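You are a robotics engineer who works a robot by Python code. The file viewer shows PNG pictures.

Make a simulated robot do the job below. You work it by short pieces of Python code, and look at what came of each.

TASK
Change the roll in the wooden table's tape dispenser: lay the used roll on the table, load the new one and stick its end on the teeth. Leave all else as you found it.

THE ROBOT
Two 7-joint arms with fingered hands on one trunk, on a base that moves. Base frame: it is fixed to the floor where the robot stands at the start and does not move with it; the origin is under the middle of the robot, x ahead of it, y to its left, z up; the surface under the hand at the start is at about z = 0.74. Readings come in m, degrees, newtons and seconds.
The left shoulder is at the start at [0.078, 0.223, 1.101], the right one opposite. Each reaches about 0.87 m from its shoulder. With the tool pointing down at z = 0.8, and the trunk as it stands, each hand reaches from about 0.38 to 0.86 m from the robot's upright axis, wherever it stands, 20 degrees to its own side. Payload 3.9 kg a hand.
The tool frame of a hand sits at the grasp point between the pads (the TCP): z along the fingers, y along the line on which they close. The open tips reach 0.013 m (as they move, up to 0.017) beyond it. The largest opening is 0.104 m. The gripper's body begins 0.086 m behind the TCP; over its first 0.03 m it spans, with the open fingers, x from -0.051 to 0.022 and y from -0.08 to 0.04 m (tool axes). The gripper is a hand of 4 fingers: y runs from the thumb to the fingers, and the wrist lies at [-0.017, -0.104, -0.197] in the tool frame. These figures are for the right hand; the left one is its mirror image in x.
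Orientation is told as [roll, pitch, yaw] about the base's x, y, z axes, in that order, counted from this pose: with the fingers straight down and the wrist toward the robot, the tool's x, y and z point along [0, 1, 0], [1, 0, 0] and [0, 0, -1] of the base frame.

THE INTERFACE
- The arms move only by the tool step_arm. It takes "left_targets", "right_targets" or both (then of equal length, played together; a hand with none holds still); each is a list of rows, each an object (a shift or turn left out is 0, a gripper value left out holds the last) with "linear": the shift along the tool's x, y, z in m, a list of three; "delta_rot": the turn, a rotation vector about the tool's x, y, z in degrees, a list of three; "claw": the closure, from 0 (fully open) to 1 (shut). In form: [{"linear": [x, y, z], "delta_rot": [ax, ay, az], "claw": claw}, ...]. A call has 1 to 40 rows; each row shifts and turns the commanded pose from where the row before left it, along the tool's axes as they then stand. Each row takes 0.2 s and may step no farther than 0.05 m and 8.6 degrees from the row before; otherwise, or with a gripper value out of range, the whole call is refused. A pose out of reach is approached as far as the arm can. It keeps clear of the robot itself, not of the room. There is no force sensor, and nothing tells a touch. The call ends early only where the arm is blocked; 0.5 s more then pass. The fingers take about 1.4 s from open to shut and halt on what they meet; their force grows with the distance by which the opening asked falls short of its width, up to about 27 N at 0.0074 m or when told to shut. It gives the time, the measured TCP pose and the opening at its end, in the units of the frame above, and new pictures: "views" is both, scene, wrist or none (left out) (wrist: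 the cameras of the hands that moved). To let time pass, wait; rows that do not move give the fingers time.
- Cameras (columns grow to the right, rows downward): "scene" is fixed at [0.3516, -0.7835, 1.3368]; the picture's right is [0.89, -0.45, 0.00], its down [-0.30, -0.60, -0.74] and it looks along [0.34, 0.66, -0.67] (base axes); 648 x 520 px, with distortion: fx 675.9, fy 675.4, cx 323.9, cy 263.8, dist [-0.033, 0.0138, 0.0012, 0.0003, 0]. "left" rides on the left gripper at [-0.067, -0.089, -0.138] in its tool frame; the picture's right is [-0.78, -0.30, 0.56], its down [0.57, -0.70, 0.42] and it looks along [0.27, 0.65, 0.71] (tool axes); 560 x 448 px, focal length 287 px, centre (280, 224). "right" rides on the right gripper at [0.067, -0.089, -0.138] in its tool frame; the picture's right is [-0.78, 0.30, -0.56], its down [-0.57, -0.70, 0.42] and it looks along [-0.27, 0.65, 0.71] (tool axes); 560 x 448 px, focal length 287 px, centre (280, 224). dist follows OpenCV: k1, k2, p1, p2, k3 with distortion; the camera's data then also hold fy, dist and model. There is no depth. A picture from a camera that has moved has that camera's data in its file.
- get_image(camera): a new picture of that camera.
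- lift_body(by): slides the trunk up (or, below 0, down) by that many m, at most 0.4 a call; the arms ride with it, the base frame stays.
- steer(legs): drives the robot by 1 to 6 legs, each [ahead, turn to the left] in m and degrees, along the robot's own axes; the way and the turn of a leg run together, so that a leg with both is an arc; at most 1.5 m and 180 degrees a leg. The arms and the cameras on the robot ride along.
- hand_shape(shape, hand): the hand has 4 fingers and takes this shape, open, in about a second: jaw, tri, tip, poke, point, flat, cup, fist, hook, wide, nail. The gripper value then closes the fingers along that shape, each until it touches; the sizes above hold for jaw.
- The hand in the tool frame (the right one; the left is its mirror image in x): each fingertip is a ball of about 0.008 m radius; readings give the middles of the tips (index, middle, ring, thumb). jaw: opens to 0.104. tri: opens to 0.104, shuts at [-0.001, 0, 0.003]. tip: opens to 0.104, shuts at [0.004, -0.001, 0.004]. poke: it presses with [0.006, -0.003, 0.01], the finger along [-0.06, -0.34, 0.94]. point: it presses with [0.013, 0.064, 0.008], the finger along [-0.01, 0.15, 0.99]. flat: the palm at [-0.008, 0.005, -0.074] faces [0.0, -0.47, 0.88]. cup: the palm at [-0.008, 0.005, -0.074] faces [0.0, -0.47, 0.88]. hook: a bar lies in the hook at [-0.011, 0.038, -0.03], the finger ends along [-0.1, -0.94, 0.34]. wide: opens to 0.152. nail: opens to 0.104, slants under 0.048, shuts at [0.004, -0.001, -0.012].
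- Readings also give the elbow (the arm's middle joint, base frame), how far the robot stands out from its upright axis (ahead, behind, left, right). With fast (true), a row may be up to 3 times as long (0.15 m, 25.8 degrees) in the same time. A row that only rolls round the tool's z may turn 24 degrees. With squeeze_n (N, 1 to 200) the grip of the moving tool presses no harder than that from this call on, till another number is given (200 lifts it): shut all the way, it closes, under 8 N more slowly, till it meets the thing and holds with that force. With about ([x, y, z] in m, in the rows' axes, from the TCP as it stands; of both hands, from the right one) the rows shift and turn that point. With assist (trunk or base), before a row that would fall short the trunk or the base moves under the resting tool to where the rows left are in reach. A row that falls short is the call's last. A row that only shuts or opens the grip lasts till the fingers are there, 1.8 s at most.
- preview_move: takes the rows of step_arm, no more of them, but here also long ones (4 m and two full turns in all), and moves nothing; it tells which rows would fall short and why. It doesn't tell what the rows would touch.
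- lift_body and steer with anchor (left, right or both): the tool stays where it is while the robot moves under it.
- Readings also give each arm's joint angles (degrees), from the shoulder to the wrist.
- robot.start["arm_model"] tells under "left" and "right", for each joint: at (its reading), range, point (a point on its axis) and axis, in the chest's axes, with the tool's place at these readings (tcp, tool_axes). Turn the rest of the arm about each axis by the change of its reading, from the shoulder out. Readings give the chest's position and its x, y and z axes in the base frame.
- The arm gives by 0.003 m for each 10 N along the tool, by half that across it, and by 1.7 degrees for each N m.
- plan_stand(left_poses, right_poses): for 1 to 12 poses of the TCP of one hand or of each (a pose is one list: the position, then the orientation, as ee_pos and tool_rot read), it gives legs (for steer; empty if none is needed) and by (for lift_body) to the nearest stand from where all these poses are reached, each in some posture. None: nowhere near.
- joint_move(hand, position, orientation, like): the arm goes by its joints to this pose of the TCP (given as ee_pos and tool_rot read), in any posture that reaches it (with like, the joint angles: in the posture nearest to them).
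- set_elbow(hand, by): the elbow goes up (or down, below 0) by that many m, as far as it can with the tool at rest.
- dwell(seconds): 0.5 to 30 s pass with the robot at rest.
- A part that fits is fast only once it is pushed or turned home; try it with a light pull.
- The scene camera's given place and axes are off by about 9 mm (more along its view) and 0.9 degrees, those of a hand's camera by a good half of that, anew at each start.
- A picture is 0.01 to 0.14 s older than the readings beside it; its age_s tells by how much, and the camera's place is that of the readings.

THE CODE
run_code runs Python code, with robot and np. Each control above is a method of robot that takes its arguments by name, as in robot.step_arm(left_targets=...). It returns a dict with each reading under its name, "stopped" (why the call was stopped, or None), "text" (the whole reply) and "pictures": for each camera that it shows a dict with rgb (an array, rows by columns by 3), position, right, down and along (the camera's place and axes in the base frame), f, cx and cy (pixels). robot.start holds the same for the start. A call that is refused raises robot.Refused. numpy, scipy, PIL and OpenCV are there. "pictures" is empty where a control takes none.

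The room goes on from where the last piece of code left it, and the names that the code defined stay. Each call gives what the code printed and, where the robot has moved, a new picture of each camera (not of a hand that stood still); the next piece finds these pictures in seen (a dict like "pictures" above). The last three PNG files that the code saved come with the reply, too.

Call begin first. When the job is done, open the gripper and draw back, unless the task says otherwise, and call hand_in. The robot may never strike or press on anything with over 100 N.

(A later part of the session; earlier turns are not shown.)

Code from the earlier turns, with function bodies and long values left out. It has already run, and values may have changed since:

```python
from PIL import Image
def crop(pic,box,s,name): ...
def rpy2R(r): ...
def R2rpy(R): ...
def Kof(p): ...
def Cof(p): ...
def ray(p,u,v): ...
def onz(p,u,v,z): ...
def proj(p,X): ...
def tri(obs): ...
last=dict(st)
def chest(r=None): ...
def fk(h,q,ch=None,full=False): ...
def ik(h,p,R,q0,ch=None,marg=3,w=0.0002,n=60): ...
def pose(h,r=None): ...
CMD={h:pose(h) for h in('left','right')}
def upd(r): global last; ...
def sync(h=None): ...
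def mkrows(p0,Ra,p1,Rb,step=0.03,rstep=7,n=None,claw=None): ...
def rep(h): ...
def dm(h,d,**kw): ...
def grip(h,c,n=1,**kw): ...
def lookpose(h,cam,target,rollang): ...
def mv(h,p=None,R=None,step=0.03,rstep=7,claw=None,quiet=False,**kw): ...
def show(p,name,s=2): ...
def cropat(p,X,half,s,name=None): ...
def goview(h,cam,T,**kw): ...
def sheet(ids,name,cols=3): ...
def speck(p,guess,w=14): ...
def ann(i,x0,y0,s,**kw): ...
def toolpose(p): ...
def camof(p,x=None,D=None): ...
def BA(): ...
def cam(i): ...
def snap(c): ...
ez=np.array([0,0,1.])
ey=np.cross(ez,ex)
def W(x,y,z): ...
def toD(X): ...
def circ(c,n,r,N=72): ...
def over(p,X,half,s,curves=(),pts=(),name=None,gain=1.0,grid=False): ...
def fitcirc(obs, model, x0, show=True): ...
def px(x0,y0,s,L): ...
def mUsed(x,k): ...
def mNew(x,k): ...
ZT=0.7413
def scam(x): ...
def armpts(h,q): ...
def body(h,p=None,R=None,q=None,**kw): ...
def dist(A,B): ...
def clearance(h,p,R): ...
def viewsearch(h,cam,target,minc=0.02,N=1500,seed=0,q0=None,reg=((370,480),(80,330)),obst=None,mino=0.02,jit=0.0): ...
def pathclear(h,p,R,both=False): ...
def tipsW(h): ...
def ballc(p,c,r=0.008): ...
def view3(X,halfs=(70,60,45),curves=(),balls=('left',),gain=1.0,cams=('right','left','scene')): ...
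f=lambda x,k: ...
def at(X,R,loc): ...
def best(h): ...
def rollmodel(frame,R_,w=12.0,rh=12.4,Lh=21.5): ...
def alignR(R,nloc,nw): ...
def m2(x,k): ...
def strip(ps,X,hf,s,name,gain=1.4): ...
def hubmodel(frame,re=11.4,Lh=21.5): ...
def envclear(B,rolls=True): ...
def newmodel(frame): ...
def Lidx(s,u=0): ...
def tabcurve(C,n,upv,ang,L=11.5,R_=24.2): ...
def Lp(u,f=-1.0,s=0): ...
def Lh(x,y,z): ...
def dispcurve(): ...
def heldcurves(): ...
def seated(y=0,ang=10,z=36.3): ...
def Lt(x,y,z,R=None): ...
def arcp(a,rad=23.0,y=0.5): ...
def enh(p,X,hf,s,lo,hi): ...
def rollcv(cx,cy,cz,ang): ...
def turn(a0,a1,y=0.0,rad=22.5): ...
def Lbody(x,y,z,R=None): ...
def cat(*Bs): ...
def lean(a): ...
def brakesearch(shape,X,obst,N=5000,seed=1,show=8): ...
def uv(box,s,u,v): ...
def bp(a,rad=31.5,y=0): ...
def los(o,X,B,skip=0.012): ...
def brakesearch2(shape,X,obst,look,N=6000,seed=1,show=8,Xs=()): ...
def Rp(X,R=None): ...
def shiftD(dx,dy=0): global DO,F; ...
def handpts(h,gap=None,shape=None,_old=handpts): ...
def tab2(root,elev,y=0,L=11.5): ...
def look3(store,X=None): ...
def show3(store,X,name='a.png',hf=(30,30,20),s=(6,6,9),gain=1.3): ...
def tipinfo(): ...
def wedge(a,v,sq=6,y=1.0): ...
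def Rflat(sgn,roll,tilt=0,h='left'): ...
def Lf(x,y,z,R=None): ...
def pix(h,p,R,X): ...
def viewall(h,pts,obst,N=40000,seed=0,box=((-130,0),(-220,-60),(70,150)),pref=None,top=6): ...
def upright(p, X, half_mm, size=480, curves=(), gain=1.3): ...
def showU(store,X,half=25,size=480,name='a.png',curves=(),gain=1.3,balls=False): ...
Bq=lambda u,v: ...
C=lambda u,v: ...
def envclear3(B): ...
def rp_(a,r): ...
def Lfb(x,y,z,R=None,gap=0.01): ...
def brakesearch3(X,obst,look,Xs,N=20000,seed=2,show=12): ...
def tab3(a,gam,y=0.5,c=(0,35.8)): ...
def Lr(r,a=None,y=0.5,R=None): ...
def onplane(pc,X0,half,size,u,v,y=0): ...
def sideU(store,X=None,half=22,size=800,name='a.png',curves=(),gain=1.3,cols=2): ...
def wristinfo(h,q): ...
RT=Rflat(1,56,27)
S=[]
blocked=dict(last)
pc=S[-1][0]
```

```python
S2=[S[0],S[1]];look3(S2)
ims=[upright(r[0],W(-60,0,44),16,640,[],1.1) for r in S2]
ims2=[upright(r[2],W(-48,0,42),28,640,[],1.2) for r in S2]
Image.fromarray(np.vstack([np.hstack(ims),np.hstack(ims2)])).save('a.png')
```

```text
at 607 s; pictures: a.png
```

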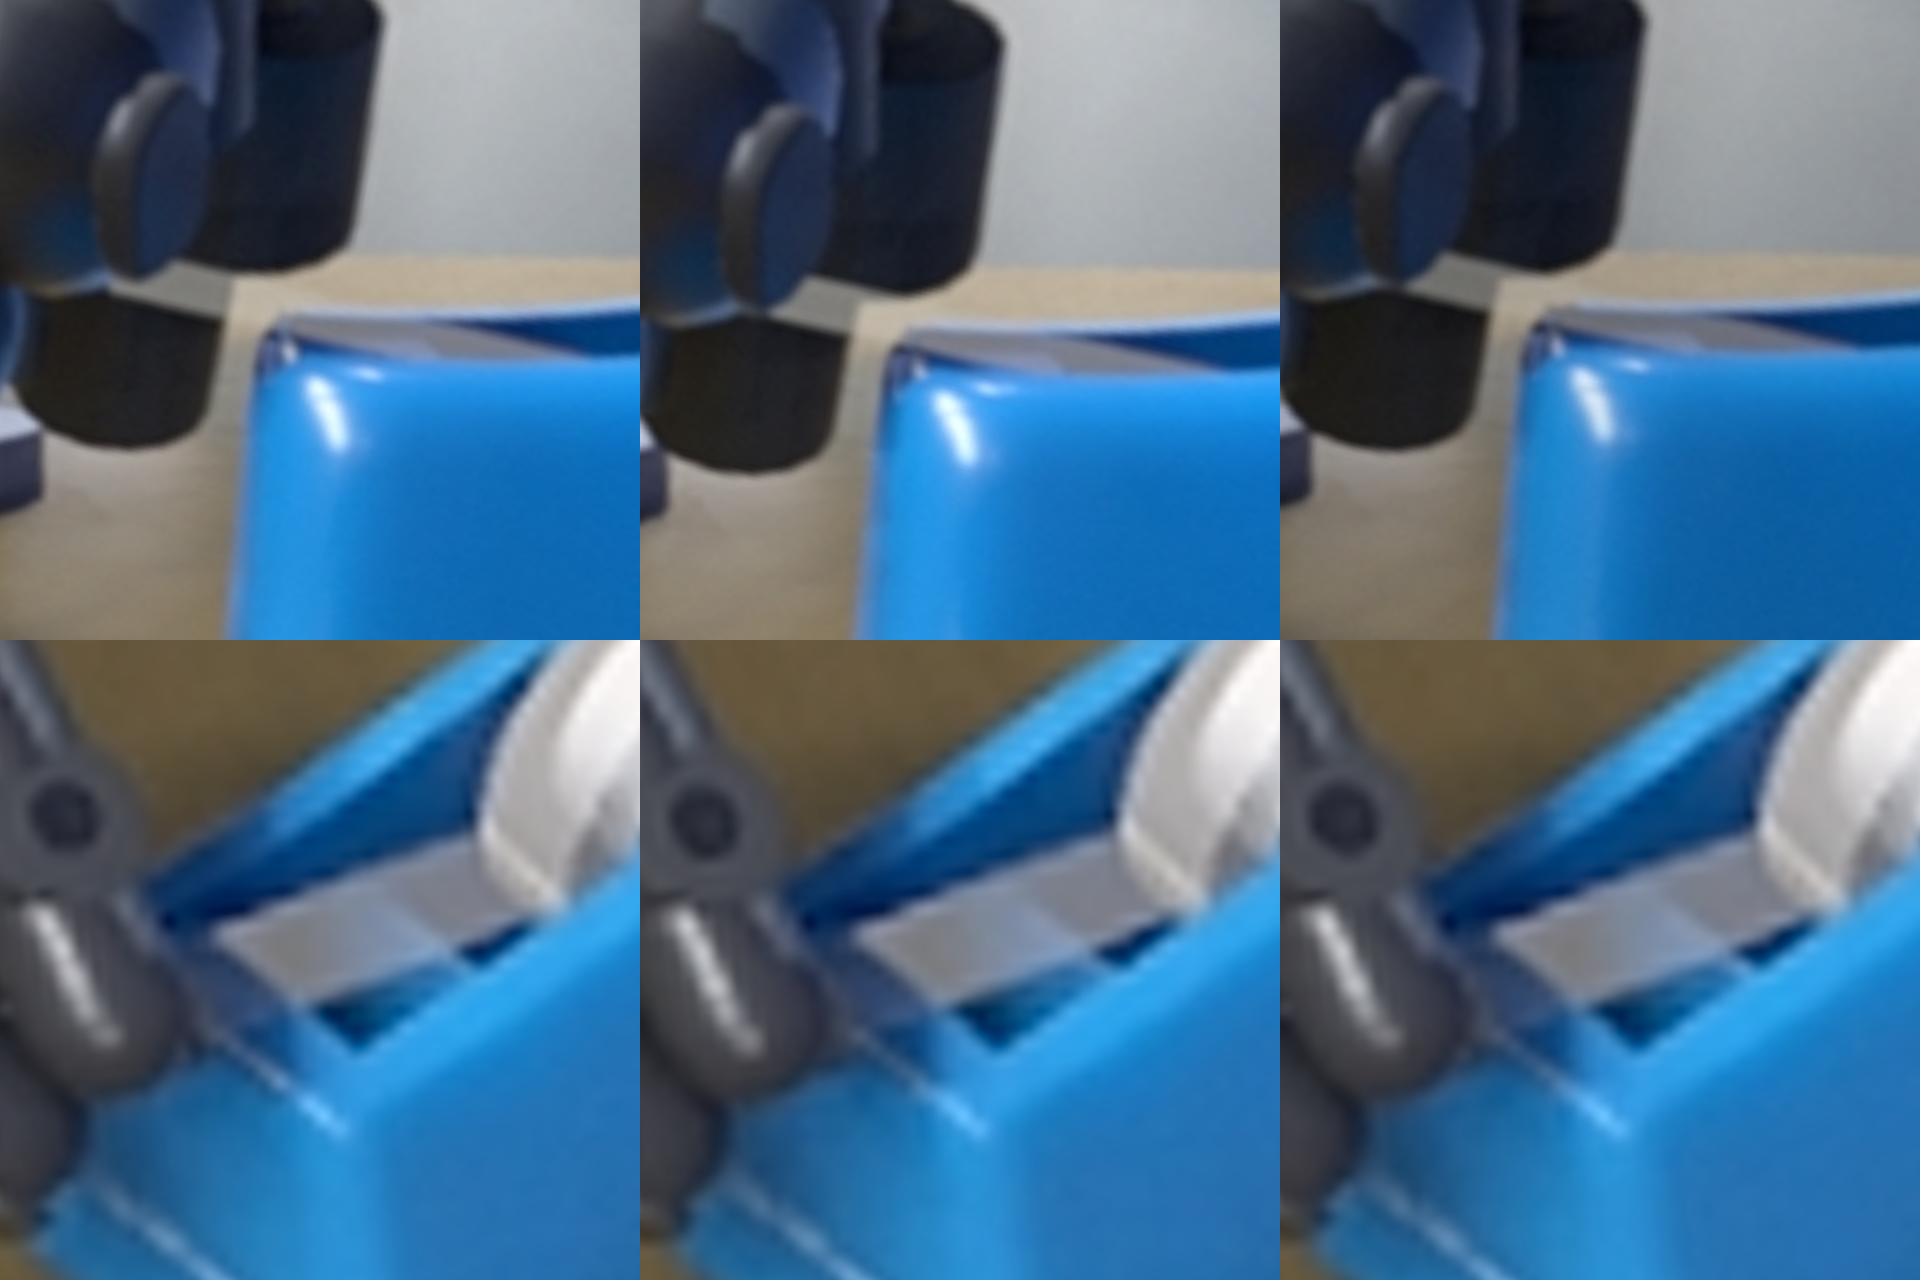

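```python
print(blocked['left_fingertips'],last['left_fingertips'])
pS,RS=CMD['right']
V=viewsearch('right',(0.63,-0.50,0.80),(0.53,-0.22,0.77),N=3000,jit=0.015,reg=((380,480),(150,300)),mino=0.04,minc=0.025)
if V: 
    q,e=ik('right',*V,last['right_joint angles']);print(wristinfo('right',q),pathclear('right',pS-0.09*ey+0.02*ez,RS,True))
```

```text
[[-0.0069, 0.004, 0.0041], [0.011, -0.0033, -0.0553], [0.03, -0.0049, -0.0629], [0.0028, -0.0064, 0.0023]] [[-0.0069, 0.004, 0.0041], [0.011, -0.0033, -0.0553], [0.03, -0.0049, -0.0629], [0.0028, -0.0064, 0.0023]]
view [ 0.6485 -0.3382  0.8741] [-70. -41. 150.] [ 12.  46. -23.  80. -30.  90.  31.] [ 84. 163.] clear 0.042 cam [ 0.6203 -0.4987  0.8033]
(array([ 0.673, -0.56 ,  0.868]), 127, array([ 0.24, -0.15,  0.96])) (np.float64(0.0188), np.float64(0.0366))
at 607 s; pictures: none, as the robot has not moved
```

```python
for a,B in ((pS-0.09*ey+0.02*ez,RS),(V[0]+[0,-0.075,0.0],V[1])):
    c=pathclear('right',a,B,True);print(c)
    if min(c)<0.015: print('tight');break
    if not mv('right',a,B,step=0.015,rstep=5): break
pc=snap('right');print(pc['position'],wristinfo('right',last['right_joint angles']))
Image.fromarray(upright(pc,np.array([0.54,-0.23,0.79]),170,1300,[],1.5)).save('a.png')
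```

```text
(np.float64(0.0188), np.float64(0.0366))
right pos [ 0.7471 -0.3607  0.8702] rot [-62.5, -40.1, 135.1] gap 0.0 err mm [ 0.  -0.4 -1.3] deg [-0.1  0.2 -0.2] q [23.7, 40.9, -21.4, 62.9, -36.2, 87.7, 35.4] t 608.9
(np.float64(0.0407), np.float64(0.0701))
right pos [ 0.6483 -0.4139  0.8724] rot [-70.2, -40.9, 149.4] gap 0.0 err mm [-0.2 -0.7 -1.7] deg [-0.1 -0.  -0.4] q [11.4, 46.9, -16.9, 71.3, -31.4, 101.4, 31.4] t 611.0
[ 0.6201 -0.5739  0.7985] (array([ 0.672, -0.633,  0.866]), 125, array([ 0.24, -0.15,  0.96]))
at 611 s; pictures: scene, right, a.png
```

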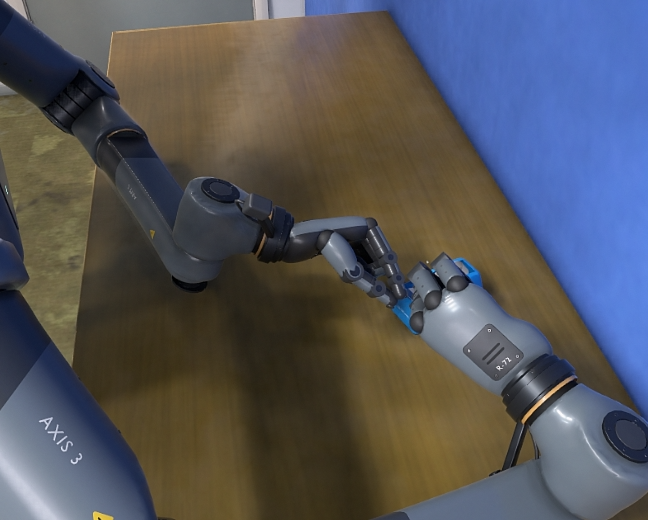

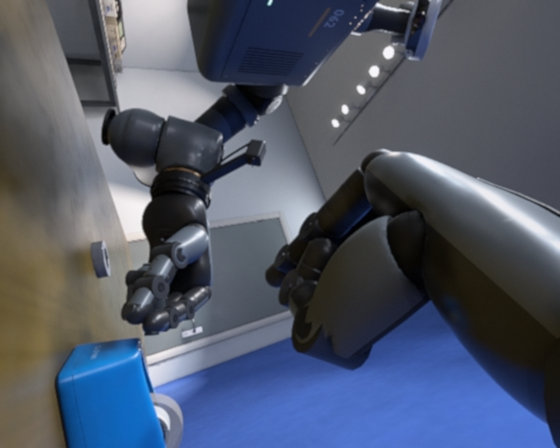

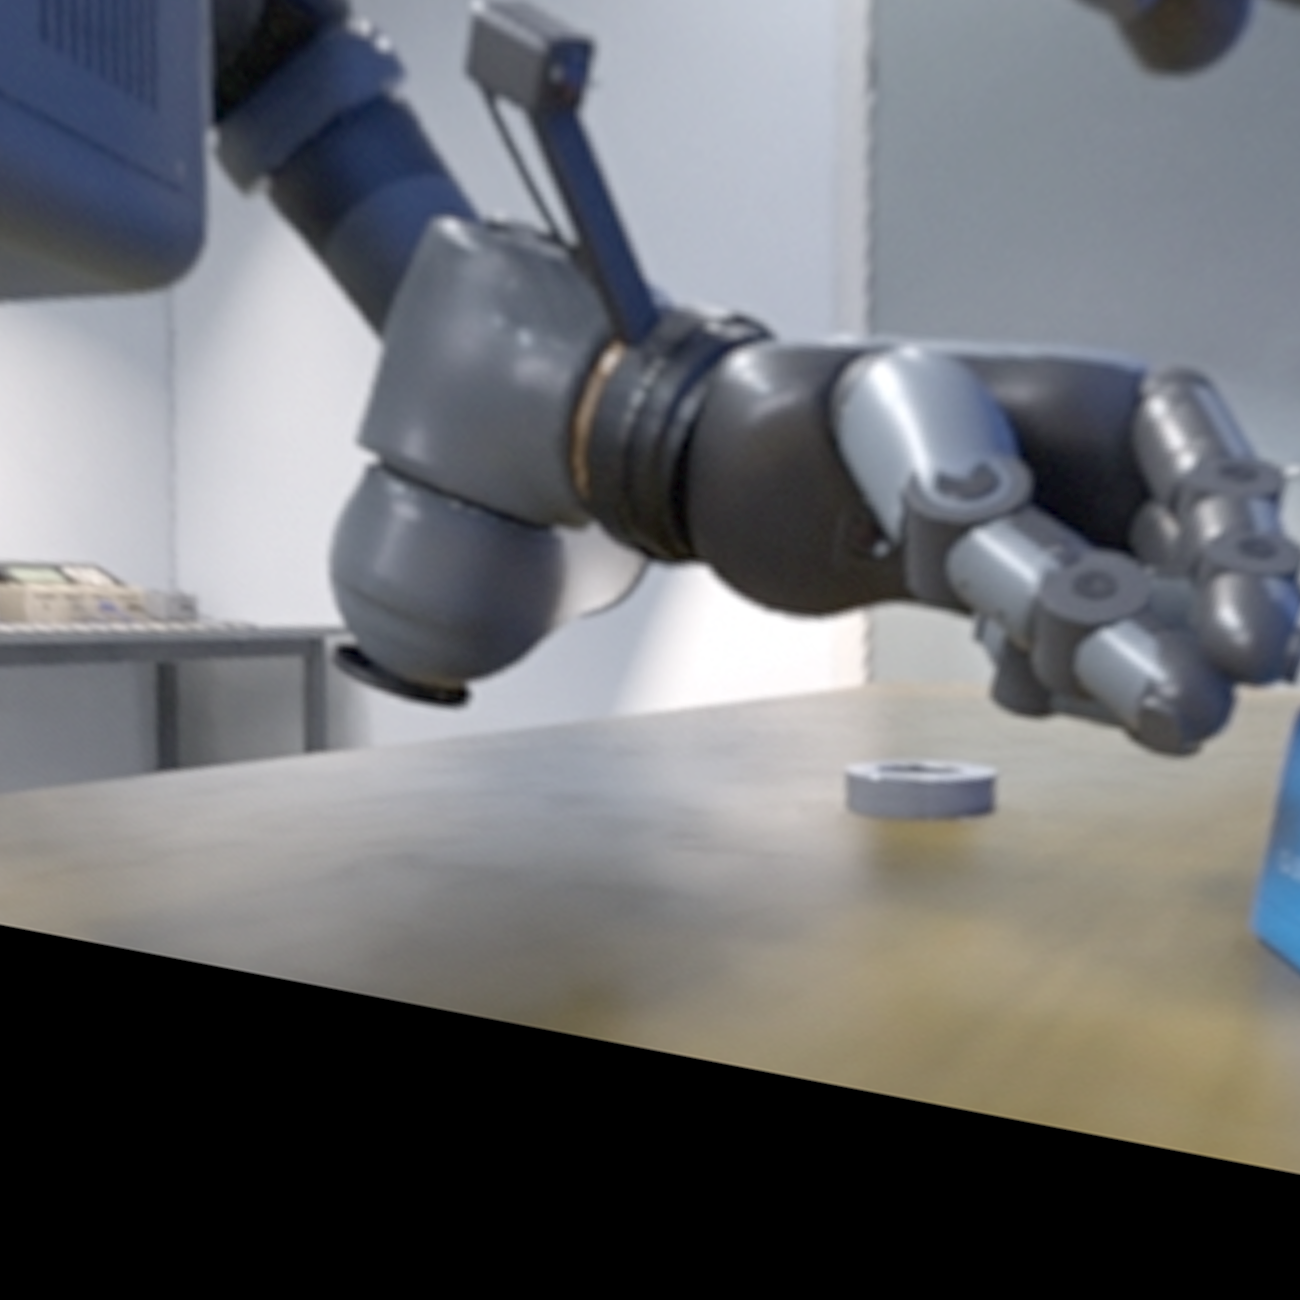

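```python
for a,B in ((pS-0.09*ey+0.02*ez,RS),(pS+0.006*ez,RS)):
    c=pathclear('right',a,B,True);print(c)
    if min(c)<0.015: print('tight');break
    if not mv('right',a,B,step=0.015,rstep=5): break
rep('left');tipinfo()
S=[];look3(S)
ims=[upright(r[0],W(-62,0,44),22,800,[],1.2) for r in S]+[upright(r[2],W(-48,0,42),32,800,[],1.2) for r in S]
Image.fromarray(np.hstack(ims)).save('a.png')
```

```text
(np.float64(0.0407), np.float64(0.0701))
right pos [ 0.7465 -0.3601  0.8687] rot [-62.4, -40.3, 135.0] gap 0.0 err mm [-0.6  0.2 -2.8] deg [ 0.   0.4 -0.3] q [23.9, 41.4, -22.2, 62.9, -35.3, 87.4, 35.3] t 613.1
(np.float64(0.0248), np.float64(0.0406))
right pos [ 0.7397 -0.2693  0.8547] rot [-62.2, -40.3, 134.9] gap 0.0 err mm [ 0.3  1.3 -2.8] deg [-0.1  0.6 -0.2] q [22.2, 34.5, -24.9, 70.1, -40.5, 77.1, 35.9] t 614.8
left pos [ 0.6594 -0.3393  0.7876] rot [-59.7, -3.1, 19.9] gap 0.0 err mm [0.4 0.6 0.1] deg [ 0.3  0.1 -0.2] q [30.7, 25.2, -77.9, 103.7, -33.2, -55.3, 150.2] t 614.8
idx [-74.2  -1.8  51.3] thumb [-84.3   1.8  43.7] cc 13.1 gap 0.0
at 615 s; pictures: scene, right, a.png
```

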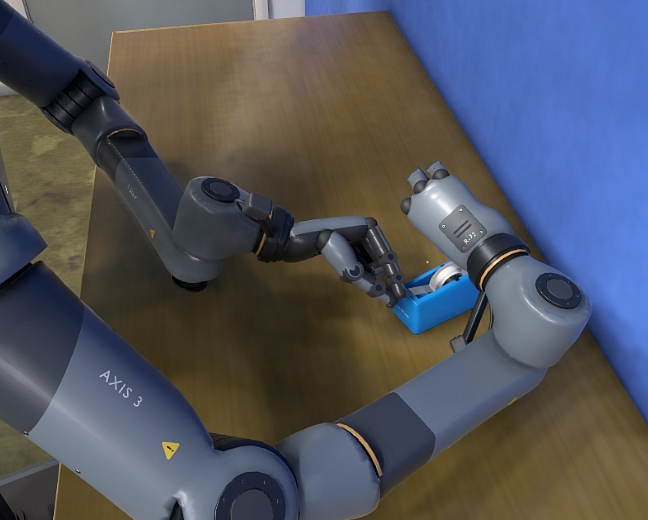

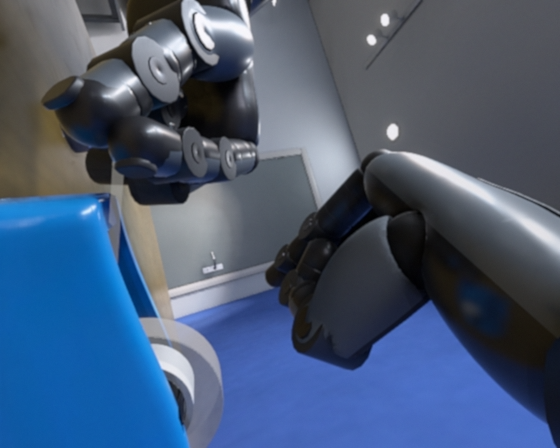

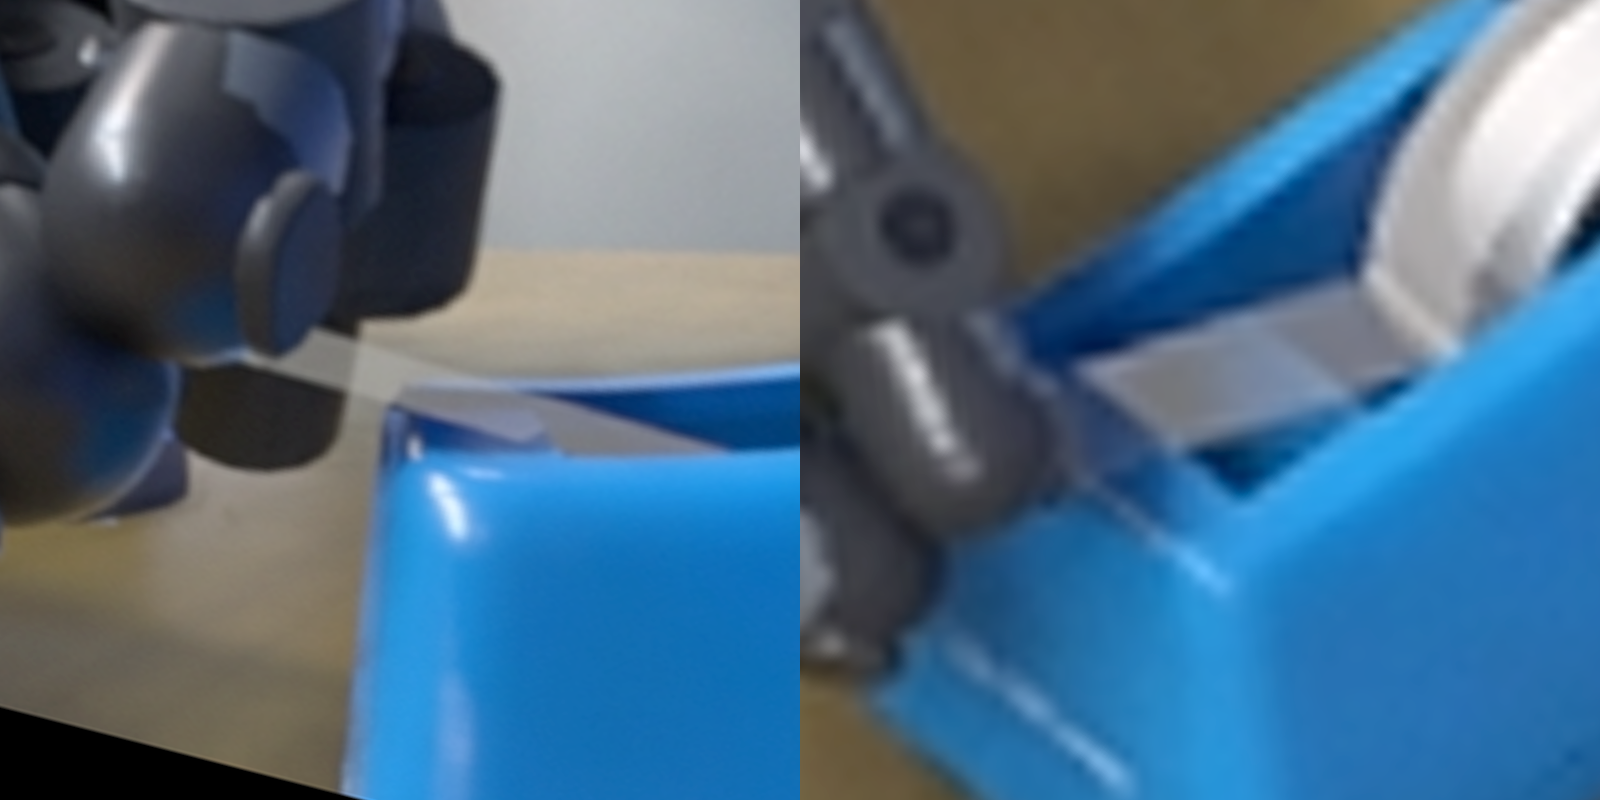

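```python
S=[]
mv('left',Lf(-80,-0.5,46.5,RT),RT,step=0.001);upd(robot.dwell(seconds=1.0));rep('left')
mv('left',Lf(-80,-0.5,48,RT),RT,step=0.001);look3(S)
grip('left',0.955,2,squeeze_n=5);tipinfo();look3(S)
upd(robot.dwell(seconds=1.0));tipinfo();look3(S)
ims=[upright(r[0],W(-66,0,44),24,640,[],1.3) for r in S];ims2=[upright(r[2],W(-52,0,42),36,640,[],1.3) for r in S]
Image.fromarray(np.vstack([np.hstack(ims),np.hstack(ims2)])).save('a.png')
```

```text
left pos [ 0.6587 -0.3393  0.7886] rot [-59.9, -3.2, 19.9] gap 0.0 err mm [-0.3  0.6  3.6] deg [ 0.2 -0.  -0.3] q [30.6, 25.2, -77.9, 103.4, -33.6, -55.0, 150.4] t 615.6
left pos [ 0.6588 -0.3393  0.7885] rot [-59.8, -3.2, 19.8] gap 0.0 err mm [-0.2  0.6  3.5] deg [ 0.3 -0.  -0.3] q [30.6, 25.2, -77.9, 103.4, -33.6, -55.0, 150.4] t 616.6
left pos [ 0.6587 -0.3392  0.7887] rot [-59.8, -3.2, 19.8] gap 0.0 err mm [-0.3  0.7  2.2] deg [ 0.3 -0.  -0.3] q [30.6, 25.2, -77.9, 103.4, -33.5, -55.1, 150.3] t 617.0
left gap 0.0065 tips [[-0.0078, 0.0101, 0.0035], [0.011, -0.0037, -0.0457], [0.0306, -0.0066, -0.0543], [0.0, -0.0106, 0.0035]] None
idx [-67.7  -0.1  53.7] thumb [-88.3  -1.5  45.9] cc 22.1 gap 0.0065
idx [-68.6  -0.6  53.6] thumb [-88.4  -1.6  46.1] cc 21.2 gap 0.0062
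at 619 s; pictures: scene, left, a.png
```

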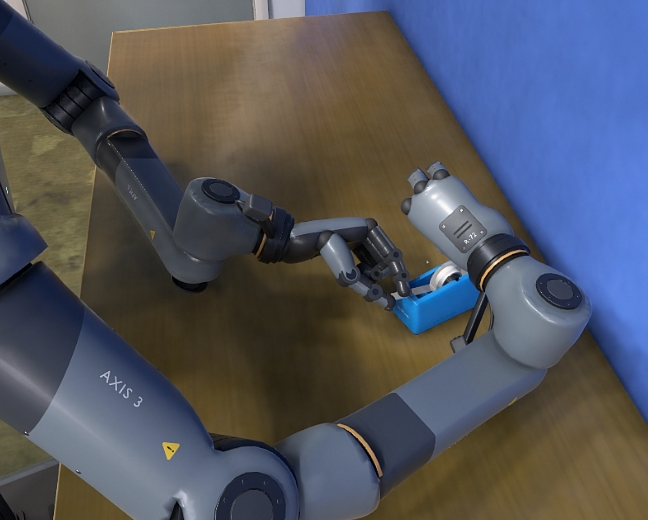

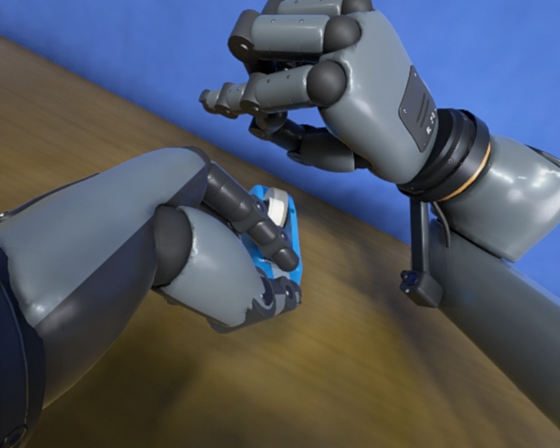

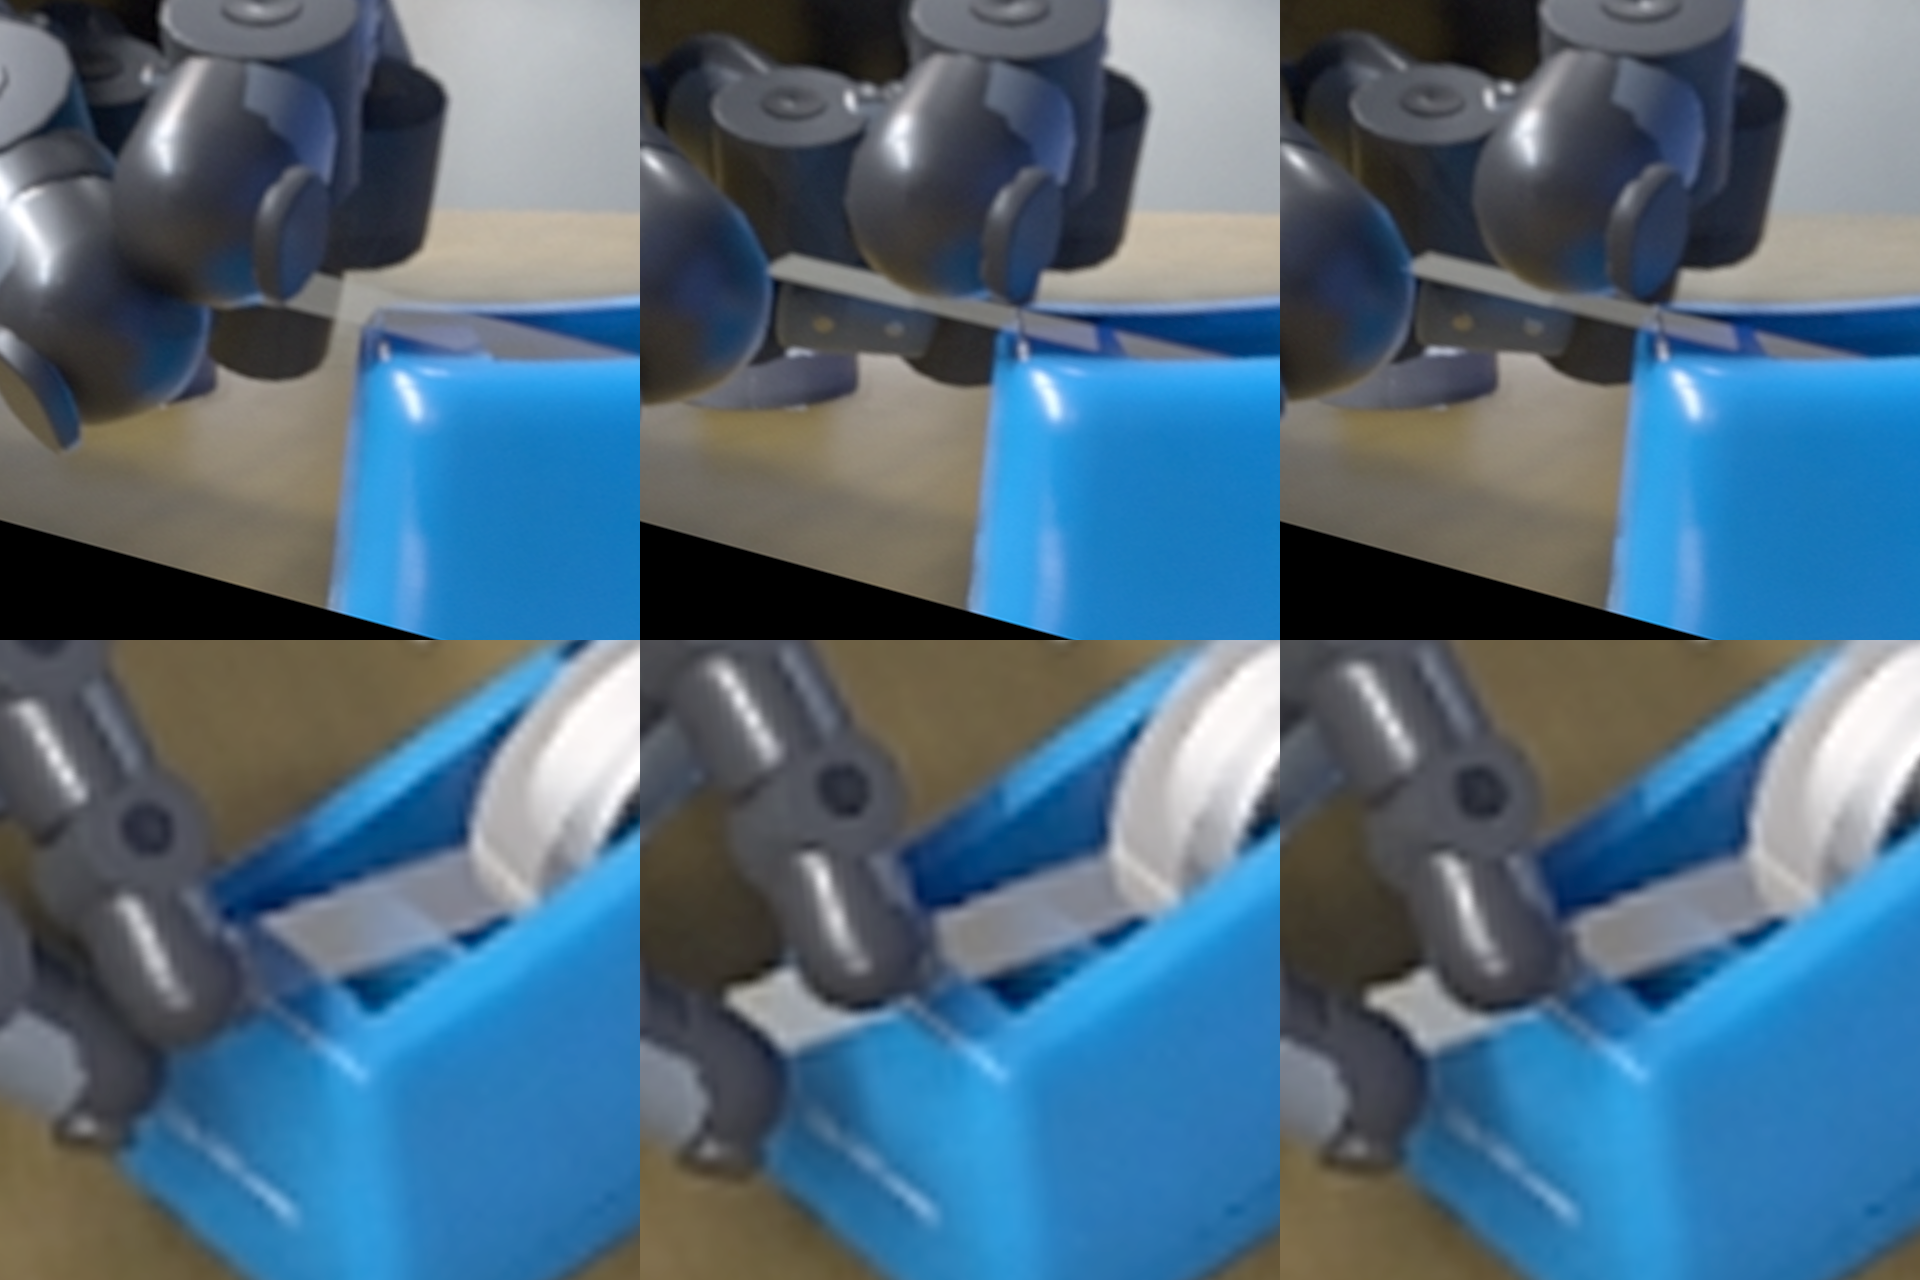

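```python
rep('left');print(last['chest axes'])
r=S[-1]
Image.fromarray(np.hstack([upright(r[0],W(-68,0,45),16,900,[],1.5),upright(r[1],W(-68,0,45),25,900,[],1.3)])).save('a.png')
```

```text
left pos [ 0.6588 -0.3393  0.7884] rot [-59.7, -3.0, 19.8] gap 0.0062 err mm [-0.2  0.6  1.9] deg [ 0.3  0.2 -0.3] q [30.6, 25.1, -77.9, 103.5, -33.3, -55.2, 150.2] t 619.4
[[1.0, -0.0031, -0.0001], [0.0031, 1.0, 0.0001], [0.0001, -0.0001, 1.0]]
at 619 s; pictures: a.png
```

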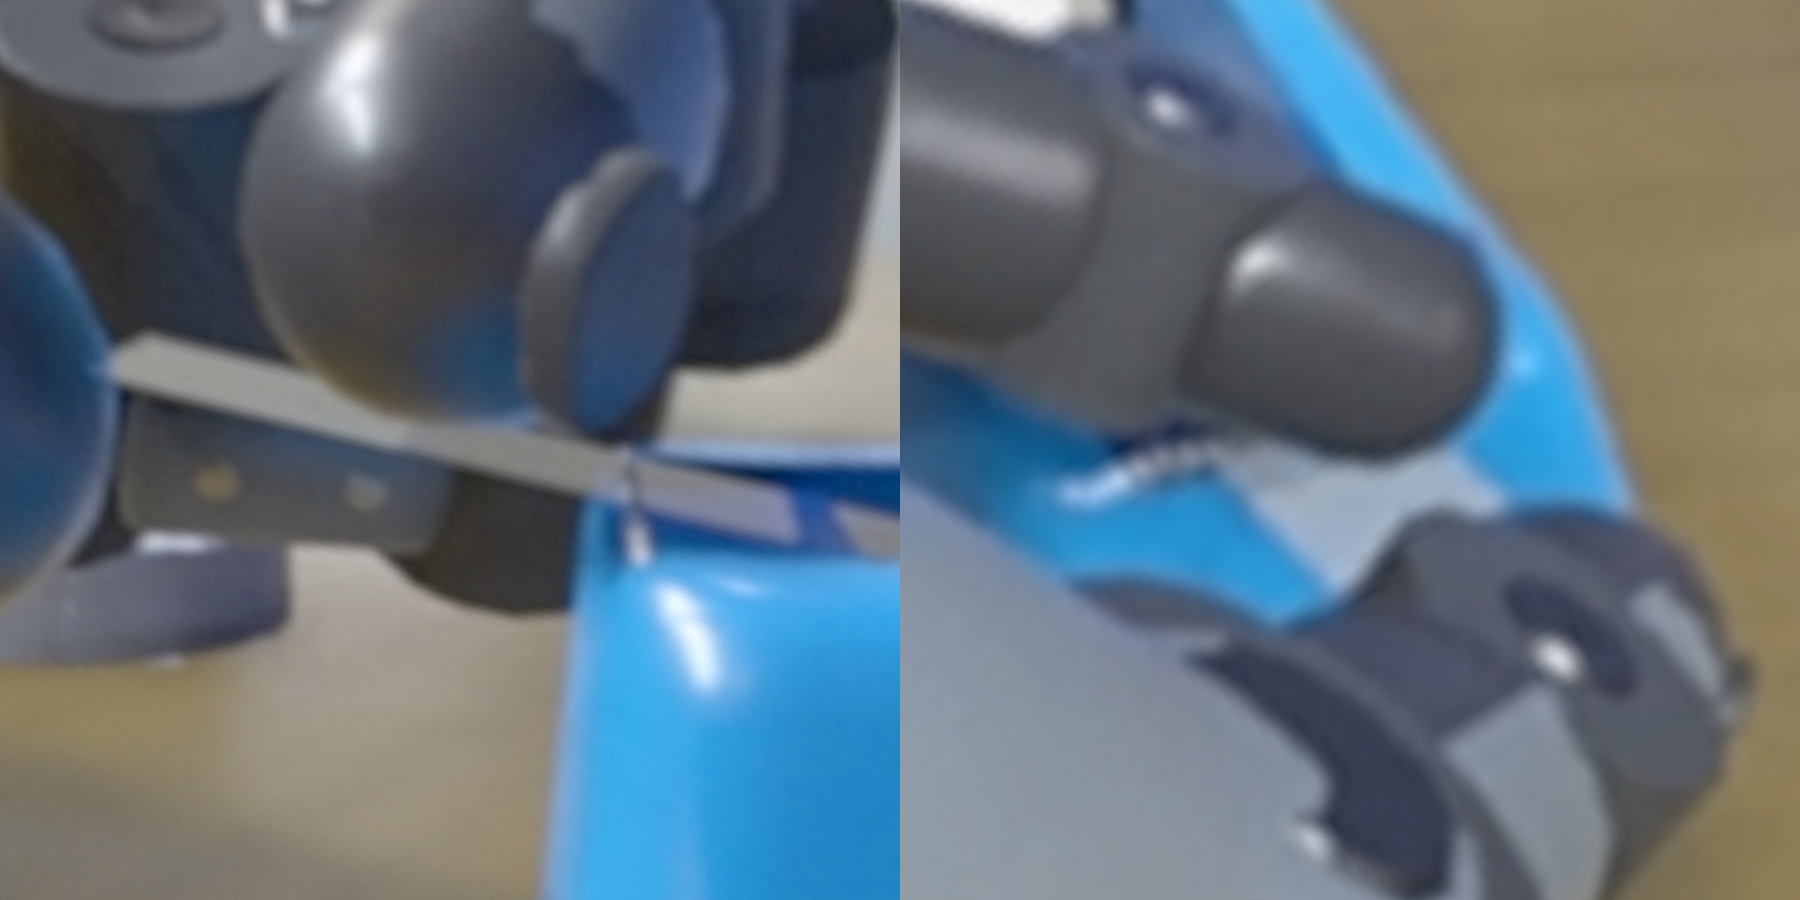

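```python
S=S[-1:]
grip('left',0.88,2,squeeze_n=5);tipinfo();look3(S)
upd(robot.dwell(seconds=2.0));tipinfo();look3(S)
ims=[upright(r[0],W(-66,0,44),24,640,[],1.3) for r in S];ims2=[upright(r[2],W(-52,0,42),36,640,[],1.3) for r in S]
Image.fromarray(np.vstack([np.hstack(ims),np.hstack(ims2)])).save('a.png')
```

```text
left gap 0.0132 tips [[-0.0084, 0.0129, 0.0045], [0.011, -0.0037, -0.0457], [0.0306, -0.0066, -0.0543], [-0.0006, -0.0152, 0.0036]] None
idx [-64.7  -0.6  54. ] thumb [-92.7  -3.1  46.2] cc 29.2 gap 0.0132
idx [-64.7  -0.6  54. ] thumb [-92.7  -3.1  46.2] cc 29.2 gap 0.0132
at 622 s; pictures: scene, left, a.png
```

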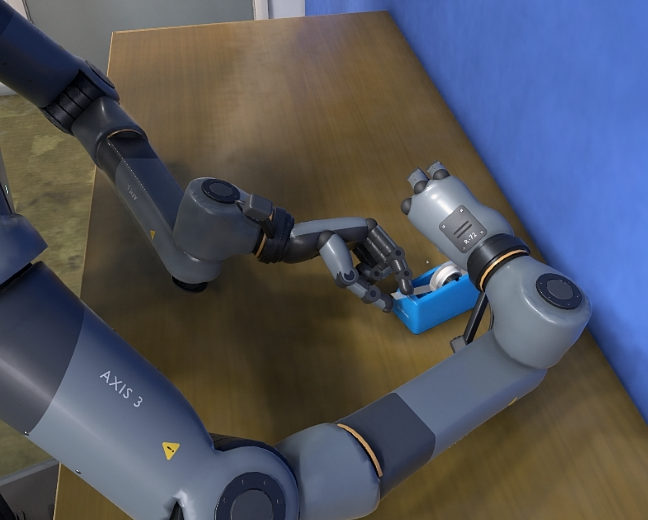

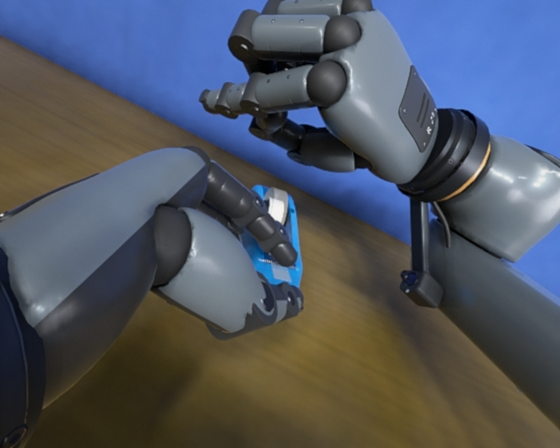

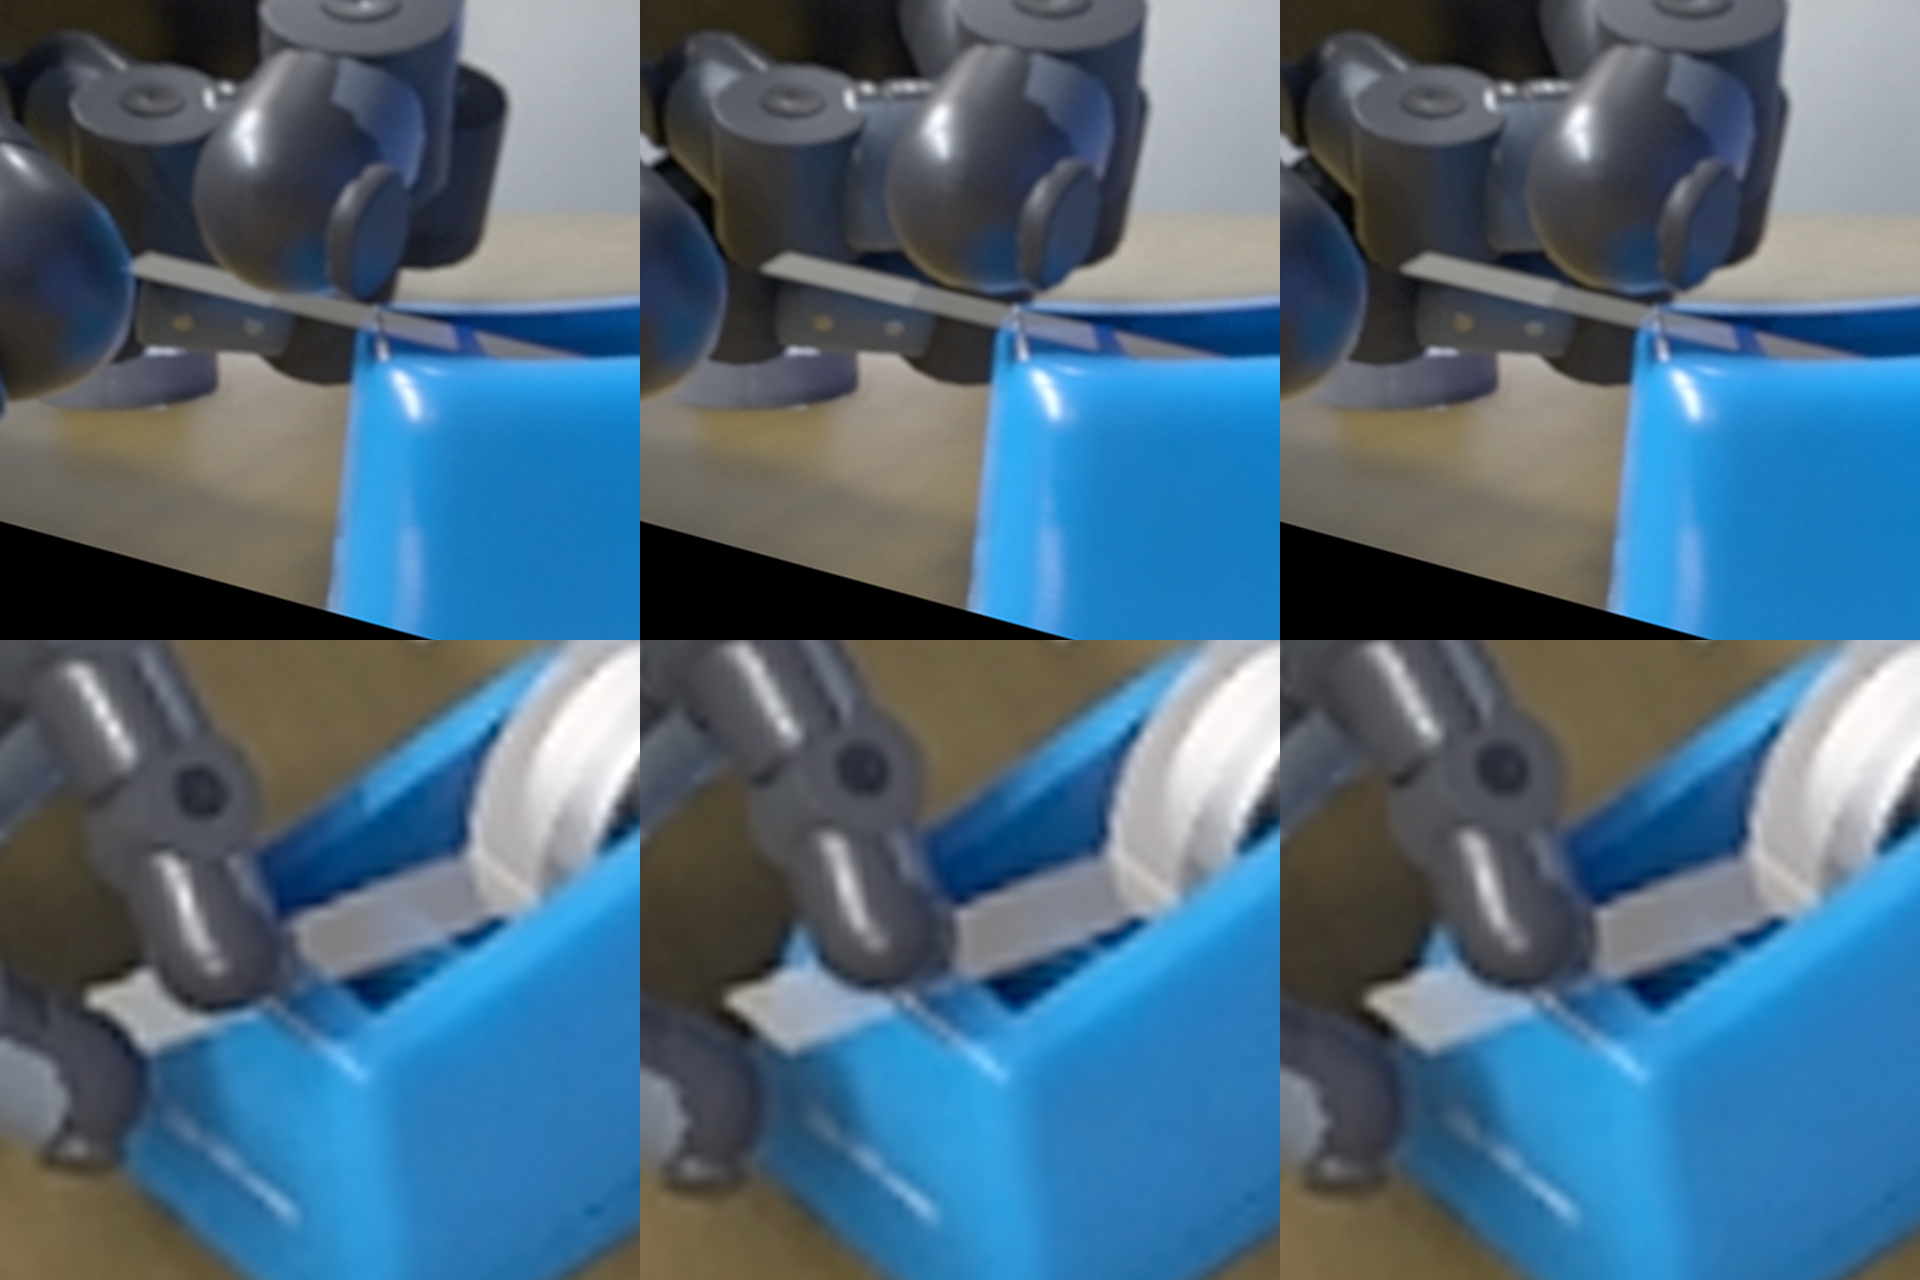

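```python
S=[]
mv('left',Lf(-80,-0.5,53,RT),RT,step=0.002,quiet=True)
mv('left',Lf(-90,0,53,RT),RT,step=0.002);tipinfo();look3(S)
for z in (49.5,47):
    mv('left',Lf(-90,0,z,RT),RT,step=0.001);tipinfo();print(last['chest axes'][0]);look3(S)
ims=[upright(r[0],W(-66,0,44),24,640,[],1.3) for r in S];ims2=[upright(r[2],W(-52,0,42),36,640,[],1.3) for r in S]
Image.fromarray(np.vstack([np.hstack(ims),np.hstack(ims2)])).save('a.png')
```

```text
left pos [ 0.6496 -0.3388  0.7937] rot [-59.7, -3.0, 19.8] gap 0.0132 err mm [0.6 1.5 2.2] deg [ 0.3  0.2 -0.3] q [29.8, 25.2, -78.0, 105.4, -33.6, -56.6, 149.2] t 624.4
idx [-73.9   0.7  59.4] thumb [-101.9   -1.9   51.6] cc 29.2 gap 0.0132
left pos [ 0.6487 -0.3391  0.7907] rot [-59.7, -3.0, 19.9] gap 0.0132 err mm [-0.3  1.2  2.7] deg [ 0.3  0.2 -0.2] q [29.5, 25.1, -78.1, 104.8, -34.1, -56.2, 149.6] t 625.5
idx [-74.8   0.5  56.4] thumb [-102.8   -2.1   48.6] cc 29.2 gap 0.0132
[1.0, -0.0031, -0.0001]
left pos [ 0.6486 -0.3381  0.7875] rot [-59.8, -3.1, 19.9] gap 0.0131 err mm [-0.4  2.2  2. ] deg [ 0.3  0.1 -0.2] q [29.9, 25.3, -78.7, 104.5, -34.5, -56.1, 150.5] t 626.5
idx [-73.9   2.7  52.9] thumb [-102.8   -1.1   45.4] cc 30.1 gap 0.0131
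[1.0, -0.0031, 0.0002]
at 626 s; pictures: scene, left, a.png
```

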